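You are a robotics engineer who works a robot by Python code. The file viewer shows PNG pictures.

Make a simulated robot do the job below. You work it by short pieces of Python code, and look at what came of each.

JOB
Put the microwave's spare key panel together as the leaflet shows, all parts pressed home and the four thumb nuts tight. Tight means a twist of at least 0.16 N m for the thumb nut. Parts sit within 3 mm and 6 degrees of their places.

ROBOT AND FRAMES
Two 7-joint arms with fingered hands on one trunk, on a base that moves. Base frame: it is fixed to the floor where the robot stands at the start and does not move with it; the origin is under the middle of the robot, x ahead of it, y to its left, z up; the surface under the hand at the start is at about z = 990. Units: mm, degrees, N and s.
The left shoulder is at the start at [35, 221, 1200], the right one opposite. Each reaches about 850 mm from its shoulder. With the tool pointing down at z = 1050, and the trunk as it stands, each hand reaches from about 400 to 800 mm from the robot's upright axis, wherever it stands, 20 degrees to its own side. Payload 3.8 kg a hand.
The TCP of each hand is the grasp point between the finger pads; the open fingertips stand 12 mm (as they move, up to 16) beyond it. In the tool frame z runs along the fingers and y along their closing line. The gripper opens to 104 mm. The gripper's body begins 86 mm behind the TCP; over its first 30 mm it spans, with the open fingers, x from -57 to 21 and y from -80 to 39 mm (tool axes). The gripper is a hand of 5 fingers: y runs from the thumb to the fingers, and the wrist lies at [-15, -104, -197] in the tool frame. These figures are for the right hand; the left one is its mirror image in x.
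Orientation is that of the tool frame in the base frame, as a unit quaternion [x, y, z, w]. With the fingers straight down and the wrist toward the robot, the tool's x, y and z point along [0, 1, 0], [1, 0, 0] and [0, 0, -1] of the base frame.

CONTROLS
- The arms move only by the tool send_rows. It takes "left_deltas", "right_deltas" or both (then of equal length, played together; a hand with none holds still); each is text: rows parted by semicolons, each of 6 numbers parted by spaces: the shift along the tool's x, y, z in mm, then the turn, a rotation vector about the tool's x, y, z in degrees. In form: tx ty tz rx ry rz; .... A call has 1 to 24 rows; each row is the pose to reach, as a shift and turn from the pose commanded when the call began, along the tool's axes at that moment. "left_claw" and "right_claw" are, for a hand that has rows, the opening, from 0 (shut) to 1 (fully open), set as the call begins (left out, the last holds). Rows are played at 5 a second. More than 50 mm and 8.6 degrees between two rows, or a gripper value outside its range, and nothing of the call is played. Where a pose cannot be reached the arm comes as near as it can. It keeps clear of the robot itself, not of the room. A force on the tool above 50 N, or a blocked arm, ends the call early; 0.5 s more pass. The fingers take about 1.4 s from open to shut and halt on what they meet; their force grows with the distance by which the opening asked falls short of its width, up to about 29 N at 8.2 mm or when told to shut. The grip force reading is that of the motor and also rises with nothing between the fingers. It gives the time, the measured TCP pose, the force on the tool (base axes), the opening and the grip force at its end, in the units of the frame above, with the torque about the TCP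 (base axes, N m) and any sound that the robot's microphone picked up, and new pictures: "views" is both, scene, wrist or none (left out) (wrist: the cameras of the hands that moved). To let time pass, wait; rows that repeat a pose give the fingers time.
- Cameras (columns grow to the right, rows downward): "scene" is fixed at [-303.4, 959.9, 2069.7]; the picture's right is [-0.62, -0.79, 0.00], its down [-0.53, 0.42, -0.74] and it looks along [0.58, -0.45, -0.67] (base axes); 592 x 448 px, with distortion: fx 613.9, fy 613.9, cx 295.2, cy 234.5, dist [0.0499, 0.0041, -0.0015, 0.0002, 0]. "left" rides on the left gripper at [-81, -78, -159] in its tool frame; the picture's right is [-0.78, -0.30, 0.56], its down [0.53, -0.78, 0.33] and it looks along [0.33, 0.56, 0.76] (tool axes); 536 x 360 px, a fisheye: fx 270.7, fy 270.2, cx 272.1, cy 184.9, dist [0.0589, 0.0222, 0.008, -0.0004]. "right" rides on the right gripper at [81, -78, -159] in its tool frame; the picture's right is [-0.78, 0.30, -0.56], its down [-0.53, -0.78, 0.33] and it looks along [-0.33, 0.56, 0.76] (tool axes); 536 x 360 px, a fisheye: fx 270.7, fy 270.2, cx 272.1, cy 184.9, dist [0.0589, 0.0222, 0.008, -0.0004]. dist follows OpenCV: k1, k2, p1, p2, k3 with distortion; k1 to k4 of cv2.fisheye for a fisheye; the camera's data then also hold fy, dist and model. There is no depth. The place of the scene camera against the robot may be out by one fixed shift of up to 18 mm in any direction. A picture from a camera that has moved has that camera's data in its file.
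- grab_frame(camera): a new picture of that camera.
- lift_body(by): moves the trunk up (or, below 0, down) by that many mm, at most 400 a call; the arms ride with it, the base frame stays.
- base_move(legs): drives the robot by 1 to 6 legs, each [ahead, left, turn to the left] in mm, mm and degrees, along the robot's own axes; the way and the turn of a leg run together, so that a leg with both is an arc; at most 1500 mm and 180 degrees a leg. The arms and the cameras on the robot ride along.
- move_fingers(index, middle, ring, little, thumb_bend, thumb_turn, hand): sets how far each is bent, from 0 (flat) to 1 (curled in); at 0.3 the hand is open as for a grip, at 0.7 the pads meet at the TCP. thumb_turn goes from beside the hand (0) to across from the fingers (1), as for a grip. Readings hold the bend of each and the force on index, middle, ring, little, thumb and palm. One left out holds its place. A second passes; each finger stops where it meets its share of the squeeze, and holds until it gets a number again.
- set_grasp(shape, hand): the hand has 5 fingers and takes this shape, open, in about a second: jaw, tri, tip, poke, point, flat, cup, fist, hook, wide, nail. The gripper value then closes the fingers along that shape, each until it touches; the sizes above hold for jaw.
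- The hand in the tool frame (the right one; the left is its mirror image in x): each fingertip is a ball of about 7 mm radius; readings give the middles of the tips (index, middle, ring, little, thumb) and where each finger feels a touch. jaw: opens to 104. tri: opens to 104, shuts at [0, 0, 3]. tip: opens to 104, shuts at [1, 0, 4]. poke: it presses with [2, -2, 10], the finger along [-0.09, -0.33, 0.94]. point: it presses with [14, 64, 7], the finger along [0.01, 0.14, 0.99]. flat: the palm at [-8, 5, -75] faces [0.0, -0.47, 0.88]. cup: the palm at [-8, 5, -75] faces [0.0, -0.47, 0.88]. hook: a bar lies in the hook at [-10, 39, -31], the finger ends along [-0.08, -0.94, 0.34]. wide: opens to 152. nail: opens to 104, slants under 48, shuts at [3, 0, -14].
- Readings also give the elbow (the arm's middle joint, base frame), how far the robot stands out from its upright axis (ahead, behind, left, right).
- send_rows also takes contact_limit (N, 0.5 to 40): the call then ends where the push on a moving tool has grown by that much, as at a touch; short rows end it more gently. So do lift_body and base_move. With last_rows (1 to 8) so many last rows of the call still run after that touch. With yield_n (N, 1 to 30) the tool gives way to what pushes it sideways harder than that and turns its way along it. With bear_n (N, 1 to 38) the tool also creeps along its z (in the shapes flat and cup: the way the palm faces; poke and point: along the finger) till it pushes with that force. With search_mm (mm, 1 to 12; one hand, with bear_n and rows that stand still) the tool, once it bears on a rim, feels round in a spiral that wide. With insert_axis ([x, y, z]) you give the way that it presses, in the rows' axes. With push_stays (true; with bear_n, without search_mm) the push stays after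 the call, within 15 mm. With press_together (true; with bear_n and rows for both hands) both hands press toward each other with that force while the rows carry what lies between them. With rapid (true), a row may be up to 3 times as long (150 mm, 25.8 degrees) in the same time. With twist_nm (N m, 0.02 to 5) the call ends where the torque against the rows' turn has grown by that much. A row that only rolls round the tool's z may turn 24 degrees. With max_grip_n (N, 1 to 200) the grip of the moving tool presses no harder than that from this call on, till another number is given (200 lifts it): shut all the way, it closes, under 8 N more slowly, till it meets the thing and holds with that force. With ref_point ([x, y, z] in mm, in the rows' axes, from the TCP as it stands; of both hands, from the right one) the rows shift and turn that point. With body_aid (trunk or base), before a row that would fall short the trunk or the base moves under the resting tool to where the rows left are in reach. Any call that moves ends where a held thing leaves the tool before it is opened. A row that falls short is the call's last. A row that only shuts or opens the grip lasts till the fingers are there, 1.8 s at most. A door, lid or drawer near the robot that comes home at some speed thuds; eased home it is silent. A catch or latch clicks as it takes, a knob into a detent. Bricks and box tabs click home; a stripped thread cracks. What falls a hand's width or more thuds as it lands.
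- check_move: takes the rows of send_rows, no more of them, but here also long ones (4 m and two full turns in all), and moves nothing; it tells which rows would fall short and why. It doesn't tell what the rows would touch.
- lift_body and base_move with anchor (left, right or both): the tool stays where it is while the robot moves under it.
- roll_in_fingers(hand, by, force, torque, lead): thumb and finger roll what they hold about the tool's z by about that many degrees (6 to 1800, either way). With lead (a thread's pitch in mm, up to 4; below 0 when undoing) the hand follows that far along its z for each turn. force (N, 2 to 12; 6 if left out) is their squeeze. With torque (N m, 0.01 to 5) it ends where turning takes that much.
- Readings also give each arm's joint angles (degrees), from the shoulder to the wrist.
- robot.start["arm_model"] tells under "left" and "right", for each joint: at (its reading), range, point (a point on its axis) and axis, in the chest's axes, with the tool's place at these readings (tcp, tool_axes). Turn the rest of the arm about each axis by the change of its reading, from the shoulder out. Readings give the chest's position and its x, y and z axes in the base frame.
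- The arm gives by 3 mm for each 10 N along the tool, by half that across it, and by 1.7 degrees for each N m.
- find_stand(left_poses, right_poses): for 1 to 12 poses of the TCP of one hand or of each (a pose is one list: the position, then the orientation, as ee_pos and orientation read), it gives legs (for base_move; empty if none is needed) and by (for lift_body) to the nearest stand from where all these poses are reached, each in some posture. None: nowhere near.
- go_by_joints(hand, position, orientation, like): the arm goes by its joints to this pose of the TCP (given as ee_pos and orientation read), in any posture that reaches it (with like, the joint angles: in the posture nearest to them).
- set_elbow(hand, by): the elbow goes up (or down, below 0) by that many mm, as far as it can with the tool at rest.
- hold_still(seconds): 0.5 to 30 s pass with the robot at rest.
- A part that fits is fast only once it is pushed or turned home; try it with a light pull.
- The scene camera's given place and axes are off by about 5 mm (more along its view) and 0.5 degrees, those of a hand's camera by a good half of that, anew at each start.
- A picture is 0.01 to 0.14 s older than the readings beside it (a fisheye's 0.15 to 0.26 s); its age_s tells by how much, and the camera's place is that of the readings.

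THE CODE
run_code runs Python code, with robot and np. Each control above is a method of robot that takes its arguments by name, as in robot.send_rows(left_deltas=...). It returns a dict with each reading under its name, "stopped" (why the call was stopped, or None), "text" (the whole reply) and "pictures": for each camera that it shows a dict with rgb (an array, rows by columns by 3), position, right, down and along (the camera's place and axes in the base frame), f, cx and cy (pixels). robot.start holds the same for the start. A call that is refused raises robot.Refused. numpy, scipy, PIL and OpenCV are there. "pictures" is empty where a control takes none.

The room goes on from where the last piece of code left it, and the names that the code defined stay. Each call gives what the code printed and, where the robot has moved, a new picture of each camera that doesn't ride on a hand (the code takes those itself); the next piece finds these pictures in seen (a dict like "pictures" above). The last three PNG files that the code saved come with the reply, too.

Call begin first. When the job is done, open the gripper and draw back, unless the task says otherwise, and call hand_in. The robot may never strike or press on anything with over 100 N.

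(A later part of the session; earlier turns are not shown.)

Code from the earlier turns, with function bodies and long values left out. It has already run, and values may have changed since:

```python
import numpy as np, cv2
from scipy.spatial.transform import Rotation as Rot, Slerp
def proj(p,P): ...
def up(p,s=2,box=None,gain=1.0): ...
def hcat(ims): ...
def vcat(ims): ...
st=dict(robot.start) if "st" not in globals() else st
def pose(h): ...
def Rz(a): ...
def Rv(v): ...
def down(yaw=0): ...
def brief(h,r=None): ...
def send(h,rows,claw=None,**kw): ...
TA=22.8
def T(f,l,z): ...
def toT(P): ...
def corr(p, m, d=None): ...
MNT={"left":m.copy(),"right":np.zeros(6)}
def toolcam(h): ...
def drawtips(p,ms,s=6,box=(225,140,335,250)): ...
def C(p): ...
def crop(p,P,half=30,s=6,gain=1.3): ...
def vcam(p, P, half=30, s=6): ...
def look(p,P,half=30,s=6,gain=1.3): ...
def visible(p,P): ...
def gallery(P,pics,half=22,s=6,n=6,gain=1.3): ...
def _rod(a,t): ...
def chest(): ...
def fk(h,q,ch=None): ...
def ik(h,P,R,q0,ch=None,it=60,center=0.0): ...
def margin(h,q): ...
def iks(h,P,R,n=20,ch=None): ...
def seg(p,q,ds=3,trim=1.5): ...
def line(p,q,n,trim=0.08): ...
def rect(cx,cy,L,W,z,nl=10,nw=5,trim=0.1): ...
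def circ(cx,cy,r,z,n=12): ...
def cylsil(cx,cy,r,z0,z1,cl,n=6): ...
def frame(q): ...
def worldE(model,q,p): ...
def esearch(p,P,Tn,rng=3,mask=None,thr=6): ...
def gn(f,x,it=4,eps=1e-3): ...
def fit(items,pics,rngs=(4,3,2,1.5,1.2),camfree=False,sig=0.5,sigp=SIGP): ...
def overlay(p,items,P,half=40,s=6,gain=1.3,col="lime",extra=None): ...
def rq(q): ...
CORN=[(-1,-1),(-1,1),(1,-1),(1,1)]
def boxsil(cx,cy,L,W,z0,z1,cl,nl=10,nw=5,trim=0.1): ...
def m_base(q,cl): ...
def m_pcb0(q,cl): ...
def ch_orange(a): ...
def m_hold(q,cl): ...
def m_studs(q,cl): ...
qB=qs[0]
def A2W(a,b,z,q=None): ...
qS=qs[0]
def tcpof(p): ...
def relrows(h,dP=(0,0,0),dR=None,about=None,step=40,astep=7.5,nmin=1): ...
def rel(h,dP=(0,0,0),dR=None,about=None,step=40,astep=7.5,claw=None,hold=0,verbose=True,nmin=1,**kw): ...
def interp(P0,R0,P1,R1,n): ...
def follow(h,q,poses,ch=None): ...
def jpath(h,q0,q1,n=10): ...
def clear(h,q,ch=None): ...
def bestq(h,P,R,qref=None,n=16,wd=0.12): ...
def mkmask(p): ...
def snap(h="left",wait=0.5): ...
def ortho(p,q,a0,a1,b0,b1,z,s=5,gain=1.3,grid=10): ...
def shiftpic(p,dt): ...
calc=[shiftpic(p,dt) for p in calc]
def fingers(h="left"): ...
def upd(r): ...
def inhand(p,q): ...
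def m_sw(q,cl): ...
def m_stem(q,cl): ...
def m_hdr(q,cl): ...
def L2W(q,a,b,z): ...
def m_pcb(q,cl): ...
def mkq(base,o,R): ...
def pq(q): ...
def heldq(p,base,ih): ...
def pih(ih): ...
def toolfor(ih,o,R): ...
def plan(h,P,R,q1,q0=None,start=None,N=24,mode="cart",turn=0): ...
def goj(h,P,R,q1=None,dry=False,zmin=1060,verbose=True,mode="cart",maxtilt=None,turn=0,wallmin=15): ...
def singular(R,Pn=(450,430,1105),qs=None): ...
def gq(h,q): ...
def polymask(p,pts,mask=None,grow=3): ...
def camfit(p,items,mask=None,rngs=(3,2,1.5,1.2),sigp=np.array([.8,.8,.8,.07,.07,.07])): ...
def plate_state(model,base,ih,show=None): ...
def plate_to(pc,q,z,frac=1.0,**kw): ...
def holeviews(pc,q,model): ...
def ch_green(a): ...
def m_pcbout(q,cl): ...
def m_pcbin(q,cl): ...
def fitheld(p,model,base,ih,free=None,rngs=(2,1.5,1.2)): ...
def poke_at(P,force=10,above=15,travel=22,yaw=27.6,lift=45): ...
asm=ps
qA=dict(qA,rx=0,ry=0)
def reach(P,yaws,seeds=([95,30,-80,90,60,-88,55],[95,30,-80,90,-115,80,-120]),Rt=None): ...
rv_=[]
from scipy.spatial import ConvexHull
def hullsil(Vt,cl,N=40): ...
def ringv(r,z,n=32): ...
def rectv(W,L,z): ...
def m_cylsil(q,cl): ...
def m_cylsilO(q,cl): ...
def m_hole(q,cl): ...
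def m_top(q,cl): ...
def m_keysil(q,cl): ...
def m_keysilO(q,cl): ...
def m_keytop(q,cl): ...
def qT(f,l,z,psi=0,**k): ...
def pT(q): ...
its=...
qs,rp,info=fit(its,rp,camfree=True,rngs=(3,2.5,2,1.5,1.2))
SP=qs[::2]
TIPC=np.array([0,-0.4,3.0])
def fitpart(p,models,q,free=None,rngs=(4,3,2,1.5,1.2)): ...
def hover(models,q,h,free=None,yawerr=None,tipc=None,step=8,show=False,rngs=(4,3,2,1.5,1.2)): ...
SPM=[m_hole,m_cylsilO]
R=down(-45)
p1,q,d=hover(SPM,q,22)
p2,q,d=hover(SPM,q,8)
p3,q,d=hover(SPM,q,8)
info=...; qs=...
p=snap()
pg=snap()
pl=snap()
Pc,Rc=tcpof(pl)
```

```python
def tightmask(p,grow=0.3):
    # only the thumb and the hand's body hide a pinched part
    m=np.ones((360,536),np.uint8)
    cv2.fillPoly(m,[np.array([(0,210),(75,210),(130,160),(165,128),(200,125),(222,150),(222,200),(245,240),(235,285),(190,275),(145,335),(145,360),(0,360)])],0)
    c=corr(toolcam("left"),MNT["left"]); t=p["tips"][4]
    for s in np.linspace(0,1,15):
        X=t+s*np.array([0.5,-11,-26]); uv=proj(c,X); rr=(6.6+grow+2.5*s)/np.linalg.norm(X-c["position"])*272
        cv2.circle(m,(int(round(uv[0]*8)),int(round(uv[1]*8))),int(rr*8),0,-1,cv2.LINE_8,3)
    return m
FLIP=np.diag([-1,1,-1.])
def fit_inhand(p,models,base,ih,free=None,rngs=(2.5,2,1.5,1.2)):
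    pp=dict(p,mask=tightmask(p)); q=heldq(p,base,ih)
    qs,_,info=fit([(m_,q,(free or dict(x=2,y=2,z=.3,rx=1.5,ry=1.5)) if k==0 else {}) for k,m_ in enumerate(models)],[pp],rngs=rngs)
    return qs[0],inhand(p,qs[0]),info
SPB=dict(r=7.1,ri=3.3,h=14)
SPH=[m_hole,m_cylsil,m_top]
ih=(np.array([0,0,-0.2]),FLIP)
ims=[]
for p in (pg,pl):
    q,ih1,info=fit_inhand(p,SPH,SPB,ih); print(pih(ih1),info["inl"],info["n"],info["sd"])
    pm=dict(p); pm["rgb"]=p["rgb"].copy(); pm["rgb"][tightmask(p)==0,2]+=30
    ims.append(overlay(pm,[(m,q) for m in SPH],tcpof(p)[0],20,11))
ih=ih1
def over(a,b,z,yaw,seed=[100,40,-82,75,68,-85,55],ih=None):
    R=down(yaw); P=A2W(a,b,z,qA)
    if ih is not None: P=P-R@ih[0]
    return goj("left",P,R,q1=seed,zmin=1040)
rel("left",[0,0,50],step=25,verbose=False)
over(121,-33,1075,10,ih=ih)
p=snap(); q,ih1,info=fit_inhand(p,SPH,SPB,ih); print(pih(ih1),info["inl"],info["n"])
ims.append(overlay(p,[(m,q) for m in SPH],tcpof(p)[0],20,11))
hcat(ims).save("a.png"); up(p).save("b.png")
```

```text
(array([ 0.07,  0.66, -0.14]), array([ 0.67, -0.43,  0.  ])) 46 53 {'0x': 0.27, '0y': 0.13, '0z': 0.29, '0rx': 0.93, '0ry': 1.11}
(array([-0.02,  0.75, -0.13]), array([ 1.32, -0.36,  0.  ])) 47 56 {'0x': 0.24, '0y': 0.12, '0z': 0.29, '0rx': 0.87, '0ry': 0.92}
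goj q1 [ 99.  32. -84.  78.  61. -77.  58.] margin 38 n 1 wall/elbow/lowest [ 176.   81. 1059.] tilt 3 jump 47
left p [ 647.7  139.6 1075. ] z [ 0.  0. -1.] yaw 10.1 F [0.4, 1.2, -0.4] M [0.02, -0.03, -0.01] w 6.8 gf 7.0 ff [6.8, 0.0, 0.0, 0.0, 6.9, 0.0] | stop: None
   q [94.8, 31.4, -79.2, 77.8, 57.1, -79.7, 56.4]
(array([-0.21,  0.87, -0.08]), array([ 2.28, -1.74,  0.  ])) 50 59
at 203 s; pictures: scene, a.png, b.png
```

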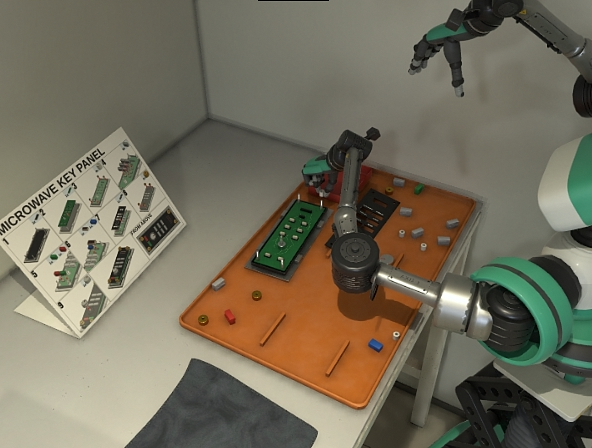

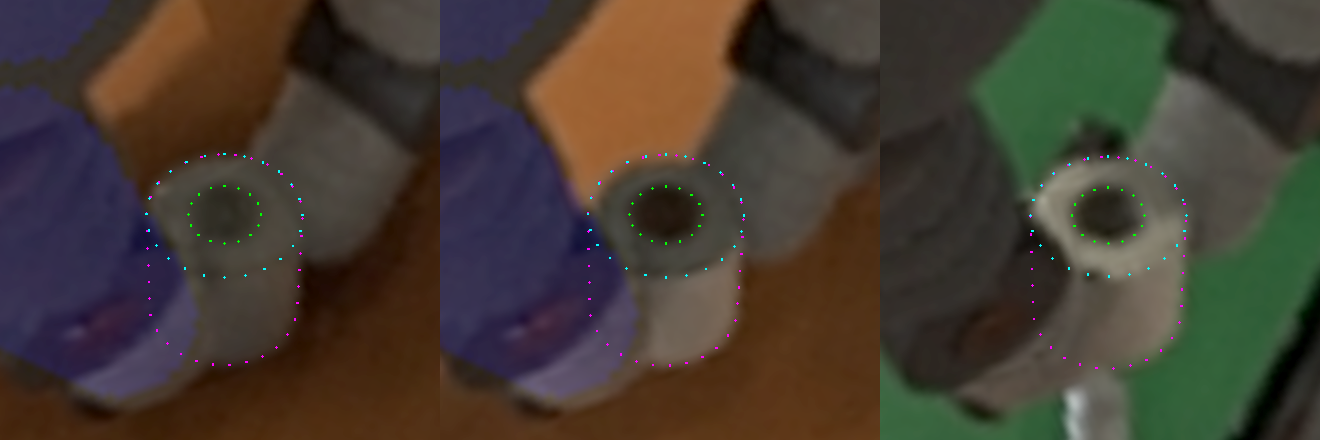

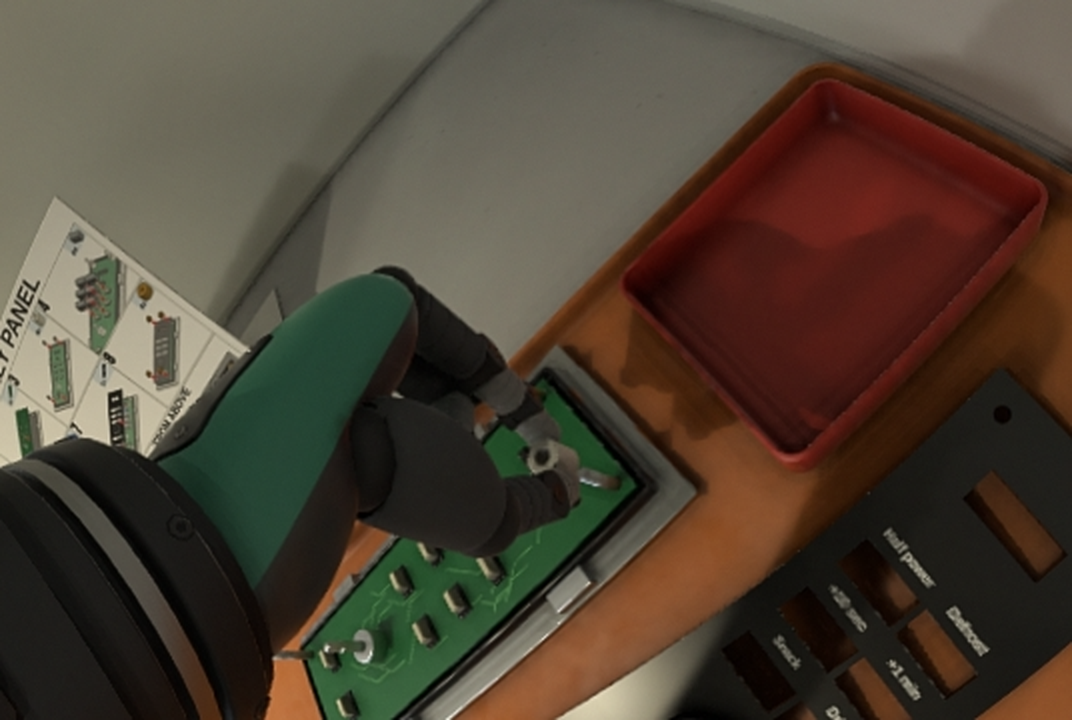

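```python
def m_pcbvis(q,cl):
    L,W=q["L"],q["W"]; c=[(-L/2,-W/2,0),(L/2,-W/2,0),(L/2,W/2,0),(-L/2,W/2,0)]
    face=[cl[1]<-W/2+40,cl[0]>L/2-40,cl[1]>W/2-40,cl[0]<-L/2+40]
    return np.vstack([line(c[i],c[(i+1)%4],30 if i%2==0 else 12,0.08) for i in range(4) if not face[i]])
m_pcbvis.chan=ch_green
def m_studsG(q,cl): return np.vstack([cylsil(i*q["A"]/2,j*q["B"]/2,q["r"],1021-q["z"],1040-q["z"],cl,10) for i,j in CORN])
m_studsG.chan=ch_green
qs,_,info=fit([(m_studsG,qS,dict(x=1,y=1,psi=.2,r=.3))],asm,rngs=(1.5,1.2,1.2)); print(pq(qs[0]),qs[0]["r"],pq(qS),pq(qA),info["inl"],info["n"])
qs2,_,info=fit([(m_pcbvis,qA,dict(x=1,y=1,psi=.2))],asm,rngs=(1.5,1.2,1.2)); print(pq(qs2[0]),info["inl"],info["n"])
qS=dict(qS,x=(qs[0]["x"]+qS["x"])/2,y=(qs[0]["y"]+qS["y"])/2,psi=(qs[0]["psi"]+qS["psi"])/2)
REF=[(m_hold,qB),(m_pcbin,qA),(m_pcbvis,qA)]
def partmask(p,q,rad):
    m=p["mask"].copy(); o,R=frame(q)
    for z in np.linspace(0,-q["h"],4):
        X=o+R@[0,0,z]; uv=proj(p,X); cv2.circle(m,(int(uv[0]),int(uv[1])),int(rad/np.linalg.norm(X-p["position"])*272+3),0,-1)
    return m
def state(base,ih,tgt,rad=8,verbose=True):
    p=snap(); pc,inf=camfit(p,REF,partmask(p,heldq(p,base,ih),rad))
    q=heldq(pc,base,ih); bot=L2W(q,0,0,-base["h"]); o,R=frame(qA)
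    e=R.T@(bot-tgt)
    if verbose: print("  err a,b,z",e.round(2),"psi %.1f rx %.1f ry %.1f"%(q["psi"]-qA["psi"],q["rx"],q["ry"]),"| cam",inf["cam"][0][:3].round(1),inf["inl"],"/",inf["n"],"F",st.get("left_mean force"))
    return pc,q,bot,e
def servo(base,ih,tgt,h,tol=0.35,n=5,rad=8,dopsi=False):
    for k in range(n+1):
        pc,q,bot,e=state(base,ih,tgt,rad)
        dpsi=-((q["psi"]-qA["psi"]+90)%180-90) if dopsi else 0
        if (np.hypot(*e[:2])<tol and abs(e[2]-h)<1.5 and abs(dpsi)<0.6) or k==n: break
        rel("left",tgt+[0,0,h]-bot,Rz(dpsi),step=6,verbose=False)
    return pc,q,bot,e
ih=(np.array([-0.05,0.75,-0.13]),Rv([0.8,-0.4,0])@FLIP)
tgt=A2W(121,-33,1045,qS)
pc,q,bot,e=servo(SPB,ih,tgt,2.5)
overlay(pc,[(m_cylsil,q),(m_studs,qS),(m_pcbin,qA),(m_hold,qB)],tgt,35,9,extra=[tgt,bot]).save("a.png")
```

```text
{'x': 621.67, 'y': 262.82, 'z': 1003.84, 'psi': 27.64, 'rx': 0, 'ry': 0} 2.8412947113468325 {'x': np.float64(621.5), 'y': np.float64(263.05), 'z': 1003.84, 'psi': 27.64, 'rx': 0, 'ry': 0} {'x': 621.85, 'y': 262.5, 'z': 1015.72, 'psi': 27.6, 'rx': 0, 'ry': 0} 97 109
{'x': 622.15, 'y': 263.57, 'z': 1015.72, 'psi': 27.74, 'rx': 0, 'ry': 0} 131 145
  err a,b,z [-0.03  0.26 15.76] psi -17.5 rx -0.5 ry 0.6 | cam [-0.9  0.5 -0.5] 103 / 122 F [0.42, 0.03, 0.28]
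  err a,b,z [-0.38 -0.37  1.59] psi -17.5 rx -0.5 ry 0.7 | cam [0.7 0.4 0.7] 88 / 101 F [-0.08, -0.09, -0.12]
  err a,b,z [ 0.13 -0.38  3.89] psi -17.4 rx -0.4 ry 0.6 | cam [-0.1  0.7  0.5] 82 / 106 F [0.06, -0.22, -0.12]
  err a,b,z [-0.26  0.39  2.14] psi -17.4 rx -0.5 ry 0.7 | cam [0.  0.7 0.5] 83 / 102 F [-0.3, 0.22, -0.36]
  err a,b,z [ 0.77 -0.54  3.4 ] psi -17.5 rx -0.5 ry 0.6 | cam [0.3 0.4 0. ] 81 / 103 F [0.31, 0.07, -0.57]
  err a,b,z [-0.48  0.19  1.65] psi -17.4 rx -0.3 ry 0.7 | cam [-0.   1.1  0.8] 86 / 103 F [-0.08, -0.08, 0.22]
at 209 s; pictures: scene, a.png
```

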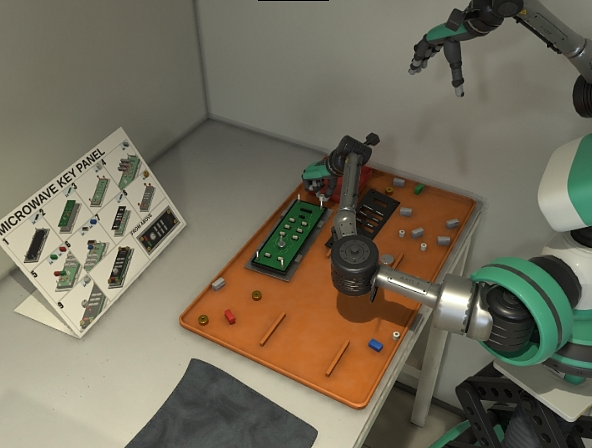

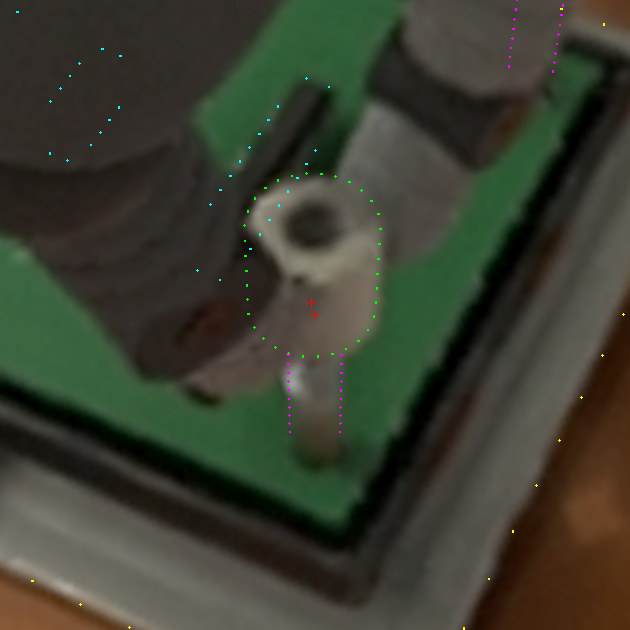

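```python
rel("left",[0,0,-10],step=1.0,contact_limit=3); pc,q,bot,e=state(SPB,ih,tgt); fingers()
im1=overlay(pc,[(m_cylsil,q),(m_studs,qS)],tgt,30,8)
if not st["stopped"] and e[2]<-6:
    rel("left",[0,0,-(bot[2]-1015.7)-1],step=1.2,contact_limit=3); pc,q,bot,e=state(SPB,ih,tgt); fingers(); print(bot)
hcat([im1,overlay(pc,[(m_cylsil,q),(m_studs,qS)],tgt-[0,0,15],30,8)]).save("a.png")
```

```text
left p [ 647.7  140.8 1049.3] z [ 0.  0. -1.] yaw 10.1 F [0.6, -0.7, -0.3] M [0.0, -0.02, 0.0] w 7.2 gf 6.7 ff [7.6, 0.0, 0.0, 0.0, 7.1, 0.1] | stop: None
  err a,b,z [-0.67  0.14 -8.49] psi -17.4 rx -0.4 ry 0.7 | cam [-0.   0.1  0.8] 73 / 87 F [0.83, 0.43, 0.29]
   w 7.2 ff [7.7, 0.0, 0.1, 0.0, 6.7, 0.0] tips [[-0.9, 12.2, 4.0], [9.5, -1.9, -58.4], [0.5, -12.4, 3.3]] touch [[-1.2, 6.4, 4.1], None, None, None, [0.2, -5.7, 2.7]] meanF [0.83, 0.43, 0.29]
left p [ 648.8  140.1 1030.2] z [ 0.  0. -1.] yaw 10.1 F [0.8, 1.0, 0.5] M [-0.01, -0.03, 0.02] w 7.8 gf 6.9 ff [7.1, 0.0, 0.0, 0.0, 6.5, 0.0] | stop: None
  err a,b,z [  0.29   0.5  -29.18] psi -17.5 rx -0.4 ry 0.7 | cam [0.  0.3 0.3] 48 / 61 F [0.03, 1.65, 0.15]
   w 7.8 ff [7.2, 0.0, 0.0, 0.0, 6.6, 0.1] tips [[-0.4, 11.2, 4.1], [9.5, -1.9, -58.4], [0.3, -13.0, 3.6]] touch [[-0.7, 5.8, 4.0], None, None, None, [-0.5, -6.9, 2.3]] meanF [0.03, 1.65, 0.15]
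[ 649.06  140.41 1015.82]
at 216 s; pictures: scene, a.png
```

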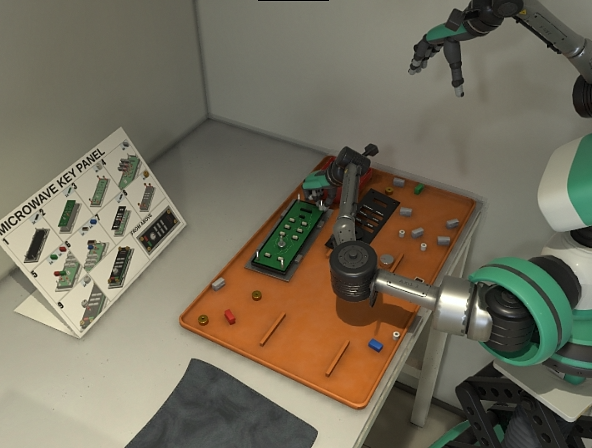

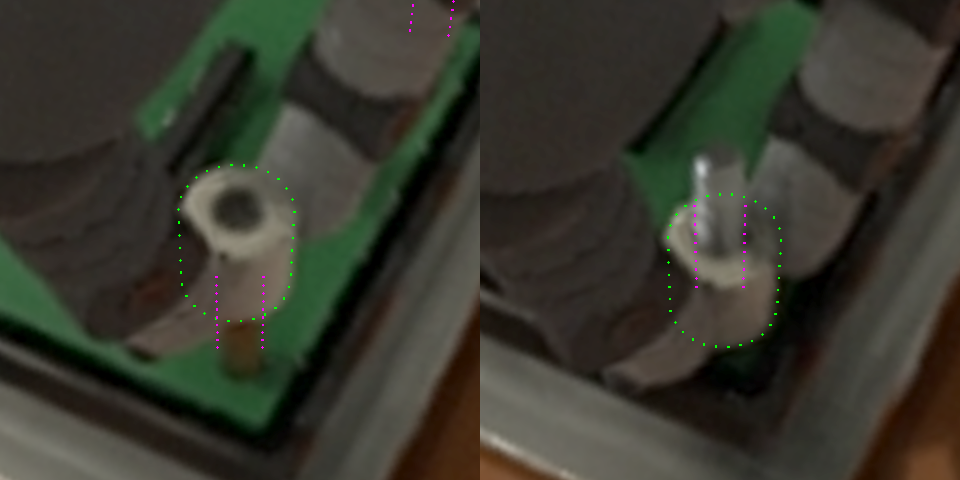

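```python
def servo(base,ih,tgt,h,tol=0.5,n=4,rad=8,dopsi=False):
    for k in range(n+1):
        pc,q,bot,e=state(base,ih,tgt,rad)
        dpsi=-((q["psi"]-qA["psi"]+90)%180-90) if dopsi else 0
        if (np.hypot(*e[:2])<tol and abs(e[2]-h)<1.6 and abs(dpsi)<0.6) or k==n: break
        d=tgt+[0,0,h]-bot
        if np.linalg.norm(d)<3:
            d*=0.6
            if abs(d[2])<1: d[2]=0
        rel("left",d,Rz(dpsi),step=6,verbose=False)
    return pc,q,bot,e
rel("left",[0,0,-3],step=0.5,contact_limit=3); fingers()
rel("left",[0,0,0.8],verbose=False)
send("left",[[0]*6],claw=0.27); fingers()
rel("left",[0,0,55],step=10)
p=snap(); im0=look(p,A2W(121,-33,1025,qS),30,8)
def pick(models,q,yaw,claw,seed,force=7,ztcp=1008.0,free=None,R=None,hs=(22,9),lift=25,tipc=None,gomode="cart"):
    R=down(yaw) if R is None else R; tipc=TIPC if tipc is None else tipc
    send("left",[[0]*6],claw=claw)
    P=np.array([q["x"],q["y"],1065.])-R@tipc
    goj("left",P,R,q1=seed,zmin=1045)
    qq=[]
    p,q,d=hover(models,q,hs[0],free,tipc=tipc); qq.append(q)
    dR=np.eye(3)
    rel("left",d,step=8,verbose=False)
    p,q,d=hover(models,q,hs[1],free,tipc=tipc,rngs=(2.5,2,1.5,1.2)); qq.append(q)
    return p,q,d
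def grasp(p,q,d,force=7,ztcp=1008.0,lift=25,close=0.0):
    Pc,_=tcpof(p)
    rel("left",d,step=6,verbose=False)
    p=snap(); Pc,Rc=tcpof(p)
    r=rel("left",[0,0,ztcp-Pc[2]],step=2.0,contact_limit=2.5,verbose=False)
    if r["stopped"]:
        fingers()
        if pose("left")[0][2]>ztcp+3: raise RuntimeError("touched early")
        rel("left",[0,0,0.8],verbose=False)
    p0=snap()
    send("left",[[0]*6]*2,claw=close,max_grip_n=force); pg=snap(); fingers()
    zs=(tcpof(p0)[0][2]+tcpof(pg)[0][2])/2; Pc,Rc=tcpof(pg); Pc[2]=zs
    o,Rq=frame(q); ih=(Rc.T@(o-Pc),Rc.T@Rq)
    rel("left",[0,0,lift],step=5,verbose=False); pl=snap(); print("  grasp z %.1f"%zs,"ih0",pih(ih),"w",st["left_gripper_width"],st["left_finger forces"])
    return pg,pl,ih
p,q,d=pick(SPM,SP[2],-75,0.27,[78,48,-71,122,85,-65,-5])
hcat([im0,overlay(p,[(m_hole,q),(m_cylsil,q)],frame(q)[0],45,6)]).save("a.png")
```

```text
left p [ 648.8  140.9 1027.3] z [ 0.01  0.   -1.  ] yaw 10.1 F [0.8, 1.3, 3.3] M [0.01, -0.03, 0.0] w 7.8 gf 7.0 ff [8.5, 0.0, 0.0, 0.0, 6.6, 0.1] | stop: None
   w 7.8 ff [8.5, 0.0, 0.0, 0.0, 6.6, 0.1] tips [[-0.4, 11.2, 4.1], [9.5, -1.9, -58.4], [0.3, -13.0, 3.6]] touch [[-1.5, 7.5, 5.3], None, None, None, [-1.0, -6.4, 3.0]] meanF None
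   w 29.8 ff [0.0, 0.0, 0.0, 0.1, 0.0, 0.0] tips [[0.2, 21.7, 4.4], [7.6, -4.2, -48.9], [0.2, -22.5, 2.6]] touch None meanF [0.29, 0.48, 0.82]
left p [ 649.8  137.5 1082.7] z [ 0.  0. -1.] yaw 10.1 F [-1.2, 0.5, -0.2] M [0.0, 0.01, 0.02] w 29.6 gf 0.0 ff [0.1, 0.0, 0.0, 0.0, 0.0, 0.0] | stop: None
goj q1 [ 83.  47. -66. 121.  92. -70.  -3.] margin 23 n 2 wall/elbow/lowest [ 168.   76. 1056.] tilt 4 jump 51
left p [ 387.2   24.2 1068.2] z [ 0.  0. -1.] yaw -74.7 F [0.1, -0.3, -0.2] M [0.0, -0.02, 0.01] w 29.6 gf 0.2 ff [0.0, 0.0, 0.0, 0.1, 0.1, 0.1] | stop: None
   q [81.7, 46.9, -65.1, 121.3, 91.5, -70.7, -2.5]
  part f 365.8 l -128.2 z 1008.5 psi(T) 0.0 rx 0.0 ry 0.0 inl 45 / 49 pinch off [-0.2  0.2 34.7]
  part f 366.1 l -128.8 z 1008.5 psi(T) 0.0 rx 0.0 ry 0.0 inl 36 / 36 pinch off [-0.1 -1.3 13.9]
at 227 s; pictures: scene, a.png
```

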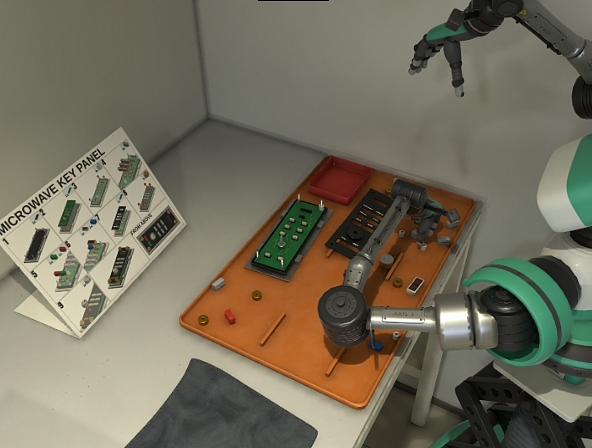

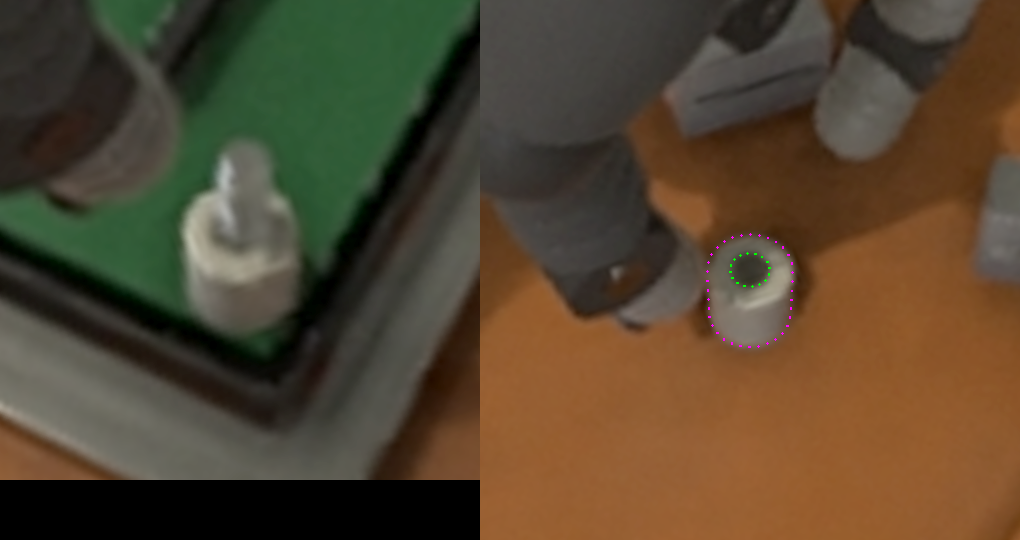

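```python
def measure_ring(pics,base,ih0,models):
    ih=(np.array([0,0.5,ih0[0][2]]),FLIP); out=[]
    for p in pics:
        q,ih1,info=fit_inhand(p,models,base,ih,rngs=(3,2.5,2,1.5,1.2)); print("  inhand",pih(ih1),info["inl"],info["n"]); out.append(ih1)
    t=np.mean([o[0] for o in out],0); rv=np.mean([Rot.from_matrix(o[1]@FLIP).as_rotvec() for o in out],0)
    return t,Rot.from_rotvec(rv*0.7).as_matrix()@FLIP
def place_spacer(a,b,yaw,ih,pics,seed=[100,40,-82,75,68,-85,55]):
    over(a,b,1078,yaw,ih=ih,seed=seed)
    p=snap(); ih=measure_ring(pics+[p],SPB,ih,SPH)
    im0=overlay(p,[(m,heldq(p,SPB,ih)) for m in SPH],tcpof(p)[0],20,10)
    tgt=A2W(a,b,1045,qS)
    pc,q,bot,e=servo(SPB,ih,tgt,2.5)
    rel("left",[0,0,-10],step=1.0,contact_limit=3,verbose=False); stp=st["stopped"]; pc,q,bot,e=state(SPB,ih,tgt)
    im1=overlay(pc,[(m_cylsil,q),(m_studs,qS)],tgt,25,8); ims=[im0,im1]
    ok=not stp and e[2]<-5
    if ok:
        rel("left",[0,0,-(bot[2]-1015.7)-4],step=1.2,contact_limit=3,verbose=False); pc,q,bot,e=state(SPB,ih,tgt); fingers(); print("bottom",bot[2])
        ok=bot[2]<1019
    if ok:
        rel("left",[0,0,0.8],verbose=False); send("left",[[0]*6],claw=0.27); rel("left",[0,0,55],step=10,verbose=False)
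        p=snap(); ims.append(look(p,A2W(a,b,1025,qS),25,8))
    hcat(ims).save("a.png"); print("ok",ok)
    return ih,tgt,ok
q["z"]=1009
pg,pl,ih=grasp(p,q,d,ztcp=1008.3)
assert min(st["left_finger forces"][0],st["left_finger forces"][4])>4
rel("left",[0,0,45],step=25,verbose=False)
ih,tgt,ok=place_spacer(121,33,5,ih,[pg,pl])
```

```text
w 7.9 ff [3.5, 0.0, 0.0, 0.0, 3.1, 0.0] tips [[-0.7, 10.3, 4.0], [7.8, -2.7, -53.5], [0.5, -14.7, 3.4]] touch [[0.5, 5.9, 5.1], None, None, None, [0.9, -9.3, 3.8]] meanF [-0.34, -0.4, -0.06]
  grasp z 1008.7 ih0 (array([ 0.83,  0.67, -0.28]), array([ -0.01,  -0.22, -97.56])) w 8.8 [3.2, 0.1, 0.0, 0.0, 3.0, 0.0]
Traceback (most recent call last):
  File "code54", line 27, in <module>
    assert min(st["left_finger forces"][0],st["left_finger forces"][4])>4
           ^^^^^^^^^^^^^^^^^^^^^^^^^^^^^^^^^^^^^^^^^^^^^^^^^^^^^^^^^^^^^^
AssertionError
at 235 s; pictures: scene
```

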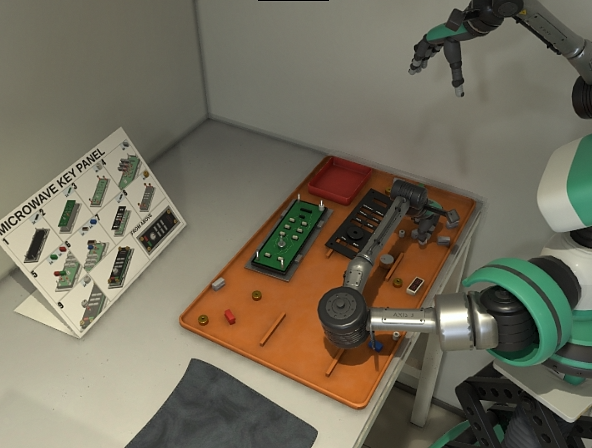

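```python
fingers()
ih_=(np.array([0,-1.5,-0.3]),FLIP); ims=[]
for p in (pg,pl):
    q,ih1,info=fit_inhand(p,SPH,SPB,ih_,rngs=(3,2.5,2,1.5,1.2)); print(pih(ih1),info["inl"],info["n"])
    ims.append(overlay(p,[(m,q) for m in SPH],tcpof(p)[0],25,10))
hcat(ims).save("a.png")
```

```text
w 8.8 ff [3.2, 0.1, 0.0, 0.0, 3.0, 0.0] tips [[-0.7, 10.3, 4.0], [7.8, -2.7, -53.5], [0.5, -14.7, 3.4]] touch [[-0.4, 5.1, 3.5], None, None, None, [1.4, -9.1, 3.5]] meanF [-0.29, 0.28, 0.24]
(array([ 1.21, -1.2 , -0.29]), array([1.31, 0.14, 0.  ])) 48 61
(array([ 1.25, -1.23, -0.28]), array([ 1.29, -0.83,  0.  ])) 55 63
at 235 s; pictures: a.png
```

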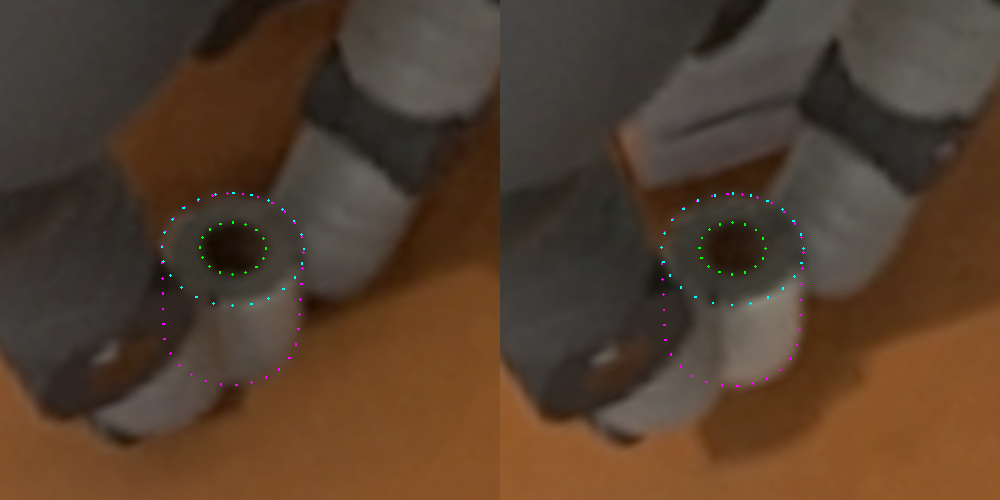

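```python
def tipmid(p): return (p["tips"][0]+p["tips"][4])/2
def measure_ring(pics,base,ih0,models):
    out=[]
    for p in pics:
        ih=(np.array([0.3,tipmid(p)[1]+0.7,ih0[0][2]]),FLIP)
        q,ih1,info=fit_inhand(p,models,base,ih,rngs=(3,2.5,2,1.5,1.2)); print("  inhand",pih(ih1),info["inl"],info["n"]); out.append(ih1)
    out=[o for o in out if np.linalg.norm(o[0]-out[-1][0])<0.6]
    t=np.mean([o[0] for o in out],0); rv=np.mean([Rot.from_matrix(o[1]@FLIP).as_rotvec() for o in out],0)
    return t,Rot.from_rotvec(rv*0.7).as_matrix()@FLIP
rel("left",[0,0,45],step=25,verbose=False)
ih,tgt,ok=place_spacer(121,33,5,ih,[pg,pl])
```

```text
goj q1 [ 98.  25. -82.  57.  65. -69.  39.] margin 46 n 2 wall/elbow/lowest [ 154.   75. 1058.] tilt 3 jump 54
left p [ 707.5  169.5 1077. ] z [ 0.  0. -1.] yaw 4.9 F [0.0, 0.1, -0.6] M [0.01, 0.02, 0.02] w 9.9 gf 3.3 ff [2.8, 0.0, 0.1, 0.0, 2.7, 0.0] | stop: None
   q [97.3, 25.1, -81.2, 56.8, 63.9, -69.9, 38.7]
  inhand (array([ 1.23, -1.18, -0.27]), array([1.28, 0.15, 0.  ])) 49 61
  inhand (array([ 1.27, -1.21, -0.25]), array([ 1.29, -0.84,  0.  ])) 54 63
  inhand (array([ 1.56, -0.75, -0.28]), array([ 0.27, -0.61, -0.  ])) 48 56
  err a,b,z [-0.69 -1.14 19.08] psi -22.6 rx -0.1 ry 0.5 | cam [0.4 0.9 0.2] 116 / 134 F [-0.11, -0.1, -0.11]
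  err a,b,z [-0.6   0.19  2.27] psi -22.6 rx -0.1 ry 0.5 | cam [ 0.2  0.5 -0.3] 100 / 120 F [0.4, 0.22, -0.67]
  err a,b,z [-0.61  0.22  2.38] psi -22.6 rx -0.1 ry 0.5 | cam [ 0.2  0.5 -0.3] 105 / 118 F [0.03, 0.0, 0.01]
  err a,b,z [-0.56  0.25  2.31] psi -22.6 rx -0.1 ry 0.5 | cam [ 0.2  0.5 -0.3] 103 / 120 F [-0.03, -0.28, 0.04]
  err a,b,z [ 0.03 -0.01  2.8 ] psi -22.5 rx -0.1 ry 0.5 | cam [ 0.4  0.2 -0.5] 106 / 122 F [0.04, -0.08, 0.03]
  err a,b,z [ 0.77 -0.26 -7.84] psi -22.6 rx -0.1 ry 0.5 | cam [ 0.2  0.7 -0.1] 97 / 118 F [0.4, 0.56, 0.11]
left p [ 709.3  167.5 1027.6] z [ 0.  0. -1.] yaw 4.9 F [0.2, -0.6, 0.3] M [0.02, -0.04, 0.03] w 7.7 gf 4.0 ff [3.8, 0.1, 0.0, 0.1, 3.7, 0.0] | stop: stopped in row 22 (left hand): the force on the tool changed by as much as was asked; the commanded pose now lies on the row's line, as far along as the tool got
  err a,b,z [  1.18  -0.4  -31.08] psi -22.6 rx -0.1 ry 0.5 | cam [-0.4  0.5 -0.4] 94 / 106 F [-0.33, -0.79, 1.18]
   w 6.6 ff [3.9, 0.0, 0.0, 0.1, 3.1, 0.1] tips [[-1.2, 9.9, 4.0], [9.6, -2.9, -53.9], [0.4, -12.9, 3.2]] touch [[-0.4, 6.9, 6.7], None, None, None, [1.8, -8.0, 3.7]] meanF [-0.33, -0.79, 1.18]
bottom 1013.9230470305705
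ok True
at 257 s; pictures: scene, a.png
```

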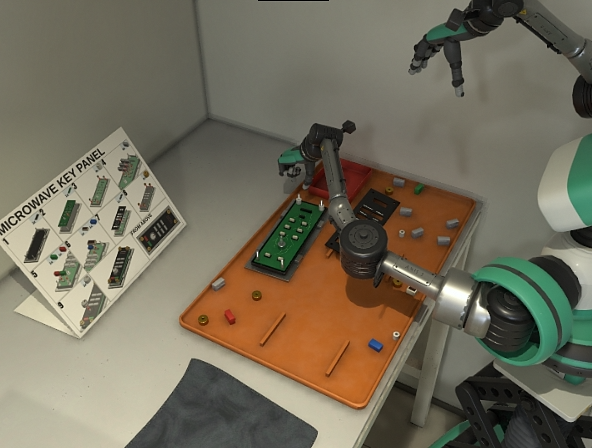

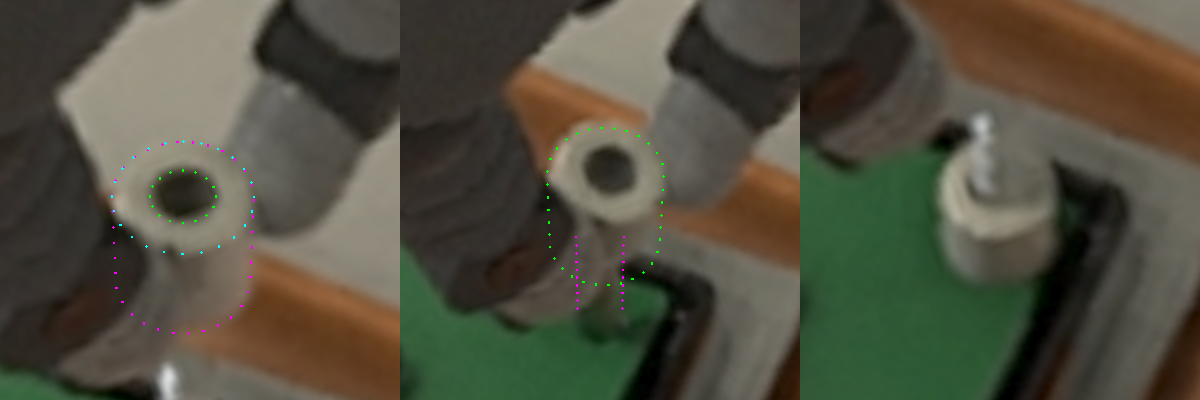

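```python
p,q,d=pick(SPM,SP[0],-45,0.27,[80,42,-72,117,68,-68,26])
q["z"]=1009
pg,pl,ih=grasp(p,q,d,ztcp=1008.3)
assert min(st["left_finger forces"][0],st["left_finger forces"][4])>2
rel("left",[0,0,45],step=25,verbose=False)
ih,tgt,ok=place_spacer(-121,33,20,ih,[pg,pl],seed=[97,60,-82,85,65,-80,50])
```

```text
goj q1 [ 84.  44. -68. 116.  73. -73.  26.] margin 28 n 2 wall/elbow/lowest [ 160.   79. 1057.] tilt 1 jump 54
left p [ 455.6   30.1 1068. ] z [-0.  0. -1.] yaw -45.1 F [-0.7, 0.5, 0.1] M [0.01, -0.01, -0.03] w 28.7 gf 0.1 ff [0.0, 0.0, 0.0, 0.1, 0.1, 0.0] | stop: None
   q [83.8, 43.4, -67.6, 116.3, 73.2, -73.4, 26.1]
  part f 431.9 l -148.7 z 1008.5 psi(T) 0.0 rx 0.0 ry 0.0 inl 44 / 47 pinch off [-0.6  0.1 35. ]
  part f 431.5 l -148.2 z 1008.5 psi(T) 0.0 rx 0.0 ry 0.0 inl 29 / 34 pinch off [ 1.1 -0.5 11.7]
   w 8.0 ff [4.2, 0.1, 0.0, 0.0, 4.0, 0.0] tips [[-1.0, 11.9, 4.4], [8.9, -2.9, -53.9], [0.1, -12.9, 3.1]] touch [[0.4, 7.0, 3.4], None, None, None, [2.0, -6.9, 2.4]] meanF [0.26, -0.39, 0.34]
  grasp z 1008.9 ih0 (array([ 0.44, -0.73, -0.05]), array([ -0.1 ,  -0.09, -67.76])) w 6.6 [3.8, 0.0, 0.0, 0.0, 3.8, 0.0]
goj q1 [ 97.  64. -81.  89.  64. -74.  46.] margin 41 n 2 wall/elbow/lowest [ 160.   79. 1064.] tilt 2 jump 23
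left p [ 596.6  384.4 1078.1] z [ 0. -0. -1.] yaw 20.0 F [0.4, 0.0, -0.8] M [0.0, -0.02, 0.02] w 6.3 gf 3.2 ff [3.6, 0.0, 0.1, 0.0, 3.5, 0.1] | stop: None
   q [92.6, 63.7, -76.4, 88.5, 63.1, -75.1, 45.3]
  inhand (array([ 1.8 ,  0.04, -0.04]), array([ 0.87,  0.32, -0.  ])) 46 53
  inhand (array([ 0.9 , -0.5 ,  0.04]), array([ 1.59, -0.05, -0.  ])) 38 49
  inhand (array([ 2.05, -0.48, -0.01]), array([ 1.33,  0.72, -0.  ])) 37 50
  err a,b,z [-0.26  0.64 19.69] psi -7.7 rx -0.0 ry 0.9 | cam [-0.1 -0.   0.6] 194 / 256 F [0.46, 0.08, -0.15]
  err a,b,z [ 0.74 -0.63  2.66] psi -7.7 rx -0.1 ry 0.9 | cam [ 0.5 -0.4  1. ] 185 / 256 F [-0.37, -0.43, 0.02]
  err a,b,z [0.23 0.63 2.38] psi -7.7 rx -0.1 ry 0.8 | cam [ 0.8 -0.2  0.3] 178 / 247 F [0.23, -0.05, 0.24]
  err a,b,z [-0.78  0.33  2.85] psi -7.7 rx -0.1 ry 0.8 | cam [ 0.4 -0.1  0.2] 184 / 251 F [0.02, 0.03, -0.46]
  err a,b,z [-0.24 -0.38  3.71] psi -7.7 rx -0.0 ry 0.9 | cam [ 0.2 -0.1  0.1] 182 / 253 F [0.22, -0.12, 0.06]
  err a,b,z [ 0.07 -0.84 -7.12] psi -7.6 rx -0.0 ry 0.9 | cam [-0.1 -0.2  0.3] 190 / 246 F [0.0, 0.02, -0.18]
left p [ 594.3  382.8 1028.3] z [ 0. -0. -1.] yaw 20.0 F [0.7, -1.4, 1.0] M [0.01, -0.01, 0.01] w 6.3 gf 6.4 ff [6.6, 0.0, 0.0, 0.0, 5.9, 0.0] | stop: stopped in row 22 (left hand): the force on the tool changed by as much as was asked; the commanded pose now lies on the row's line, as far along as the tool got
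  err a,b,z [  0.65  -0.69 -29.79] psi -7.6 rx -0.1 ry 0.8 | cam [ 1.  -0.1  0.4] 191 / 231 F [0.26, -0.63, 1.52]
   w 4.8 ff [4.2, 0.0, 0.1, 0.0, 3.3, 0.0] tips [[-0.8, 11.3, 5.4], [8.1, -4.0, -56.0], [-1.0, -12.2, 3.3]] touch [[0.7, 6.1, 4.3], None, None, None, [1.1, -7.2, 3.0]] meanF [0.26, -0.63, 1.52]
bottom 1015.2057878857775
ok True
at 291 s; pictures: scene, a.png
```

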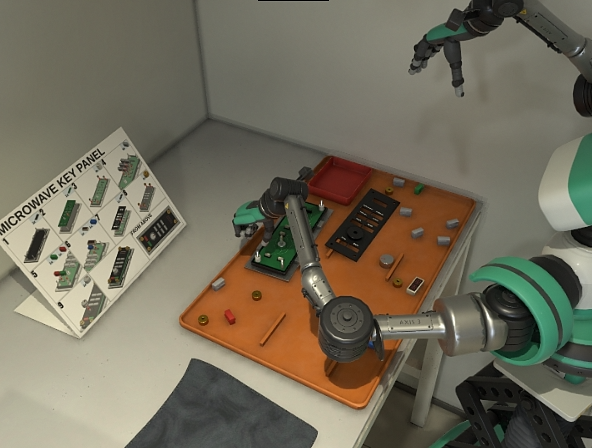

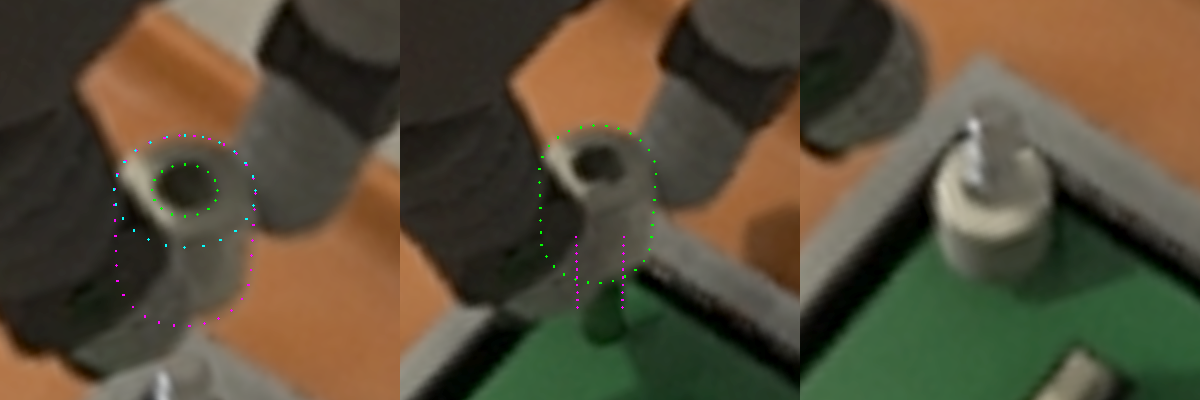

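```python
def reach2(P,R,dx=0,dy=0,dz=0,seeds=([95,50,-80,100,60,-80,55],[80,100,-70,120,100,-70,-20])):
    c,Rc=chest(); ch=(c+[dx,dy,dz],Rc); best=None
    for s in seeds:
        q,e,pts=ik("left",np.asarray(P,float),R,np.array(s,float),ch=ch,center=1,it=50)
        if e<1 and clear("left",q,ch)[1]>20 and (best is None or margin("left",q)>best[0]+3): best=(margin("left",q),q)
    return None if best is None else (round(best[0]),best[1].round().astype(int).tolist())
for dx in (-100,-150):
    print("dx",dx)
    for nm,P,y in [("S4",T(317,170,1008),-60),("S4",T(317,170,1008),-30),("blue",T(345,213,1008),-75),("disp",T(330,-10,1008),20),("N4",T(370,20,1008),-30),("studNL",A2W(-121,-33,1060),10),("disp place",A2W(96,0,1030),-62)]:
        print("  ",nm,y,reach2(P,down(y),dx))
print(robot.start["stands out"],st["stands out"])
```

```text
dx -100
   S4 -60 (10, [79, 105, -77, 134, 114, -55, -39])
   S4 -30 None
   blue -75 (23, [71, 102, -70, 121, 126, -66, -65])
   disp 20 (10, [102, 48, -97, 134, 56, -95, 105])
   N4 -30 (14, [78, 71, -73, 130, 68, -62, 32])
   studNL 10 (43, [83, 54, -65, 79, 61, -72, 33])
   disp place -62 None
dx -150
   S4 -60 (19, [70, 95, -67, 125, 112, -56, -37])
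   S4 -30 (8, [79, 100, -76, 136, 86, -50, 8])
   blue -75 (33, [64, 92, -60, 111, 123, -69, -62])
   disp 20 (20, [101, 46, -97, 124, 56, -91, 99])
   N4 -30 (25, [73, 63, -66, 119, 68, -64, 26])
   studNL 10 (45, [86, 43, -64, 61, 59, -70, 25])
   disp place -62 None
[501.0, 337.0, 575.0, 308.0] [642.0, 337.0, 537.0, 308.0]
at 291 s; pictures: none, as the robot has not moved
```

```python
rel("left",[0,0,20],verbose=False)
r=upd(robot.base_move(legs=[[-150,0,0]])); print(r["stopped"],st["robot x, y, heading"],st["chest position"]); brief("left")
p=snap(); pc,inf=camfit(p,REF,sigp=np.array([3,3,1,.1,.1,.3]),rngs=(5,4,3,2,1.5,1.2)); print(inf)
S4=qT(317,170,1008.5,r=7.15,ri=3.3,h=13.5)
goj("left",T(325,180,1080),down(-65),q1=[70,95,-67,125,112,-56,-37])
p=snap(); q,info=fitpart(p,SPM,S4,rngs=(6,5,4,3,2,1.5,1.2)); print(pT(q),info); S4=q
up(p).save("a.png"); overlay(p,[(m_hole,q),(m_cylsil,q)],frame(q)[0],45,6).save("b.png")
```

```text
None [-149.2, 0.7, 0.3] [-156.6, -0.6, 1211.3]
left p [ 443.7  386.5 1104.3] z [-0. -0. -1.] yaw 20.2 F [0.3, 0.2, -0.7] M [-0.04, -0.02, 0.01] w 25.7 gf 0.1 ff [0.0, 0.1, 0.1, 0.0, 0.0, 0.1] | stop: None
{'n': 271, 'inl': 249, 'med': 0.18, 'sd': {}, 'cam': array([[0.43, 0.06, 0.19, 0.01, 0.05, 0.02]])}
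goj q1 [ 76.  92. -60. 119. 119. -71. -40.] margin 25 n 2 wall/elbow/lowest [ 467.  111. 1069.] tilt 4 jump 55
left p [ 230.2  293.2 1079.2] z [ 0.  0. -1.] yaw -64.7 F [-0.1, -0.2, 0.3] M [0.03, 0.01, 0.02] w 25.7 gf 0.1 ff [0.0, 0.0, 0.1, 0.1, 0.0, 0.0] | stop: None
   q [81.4, 92.2, -64.9, 119.0, 119.1, -70.8, -39.6]
f 316.1 l 167.1 z 1008.5 psi(T) 0.0 rx 0.0 ry 0.0 {'n': 47, 'inl': 43, 'med': 0.13, 'sd': {'0x': 0.14, '0y': 0.14}, 'cam': array([], shape=(0, 6), dtype=float64)}
at 298 s; pictures: scene, a.png, b.png
```

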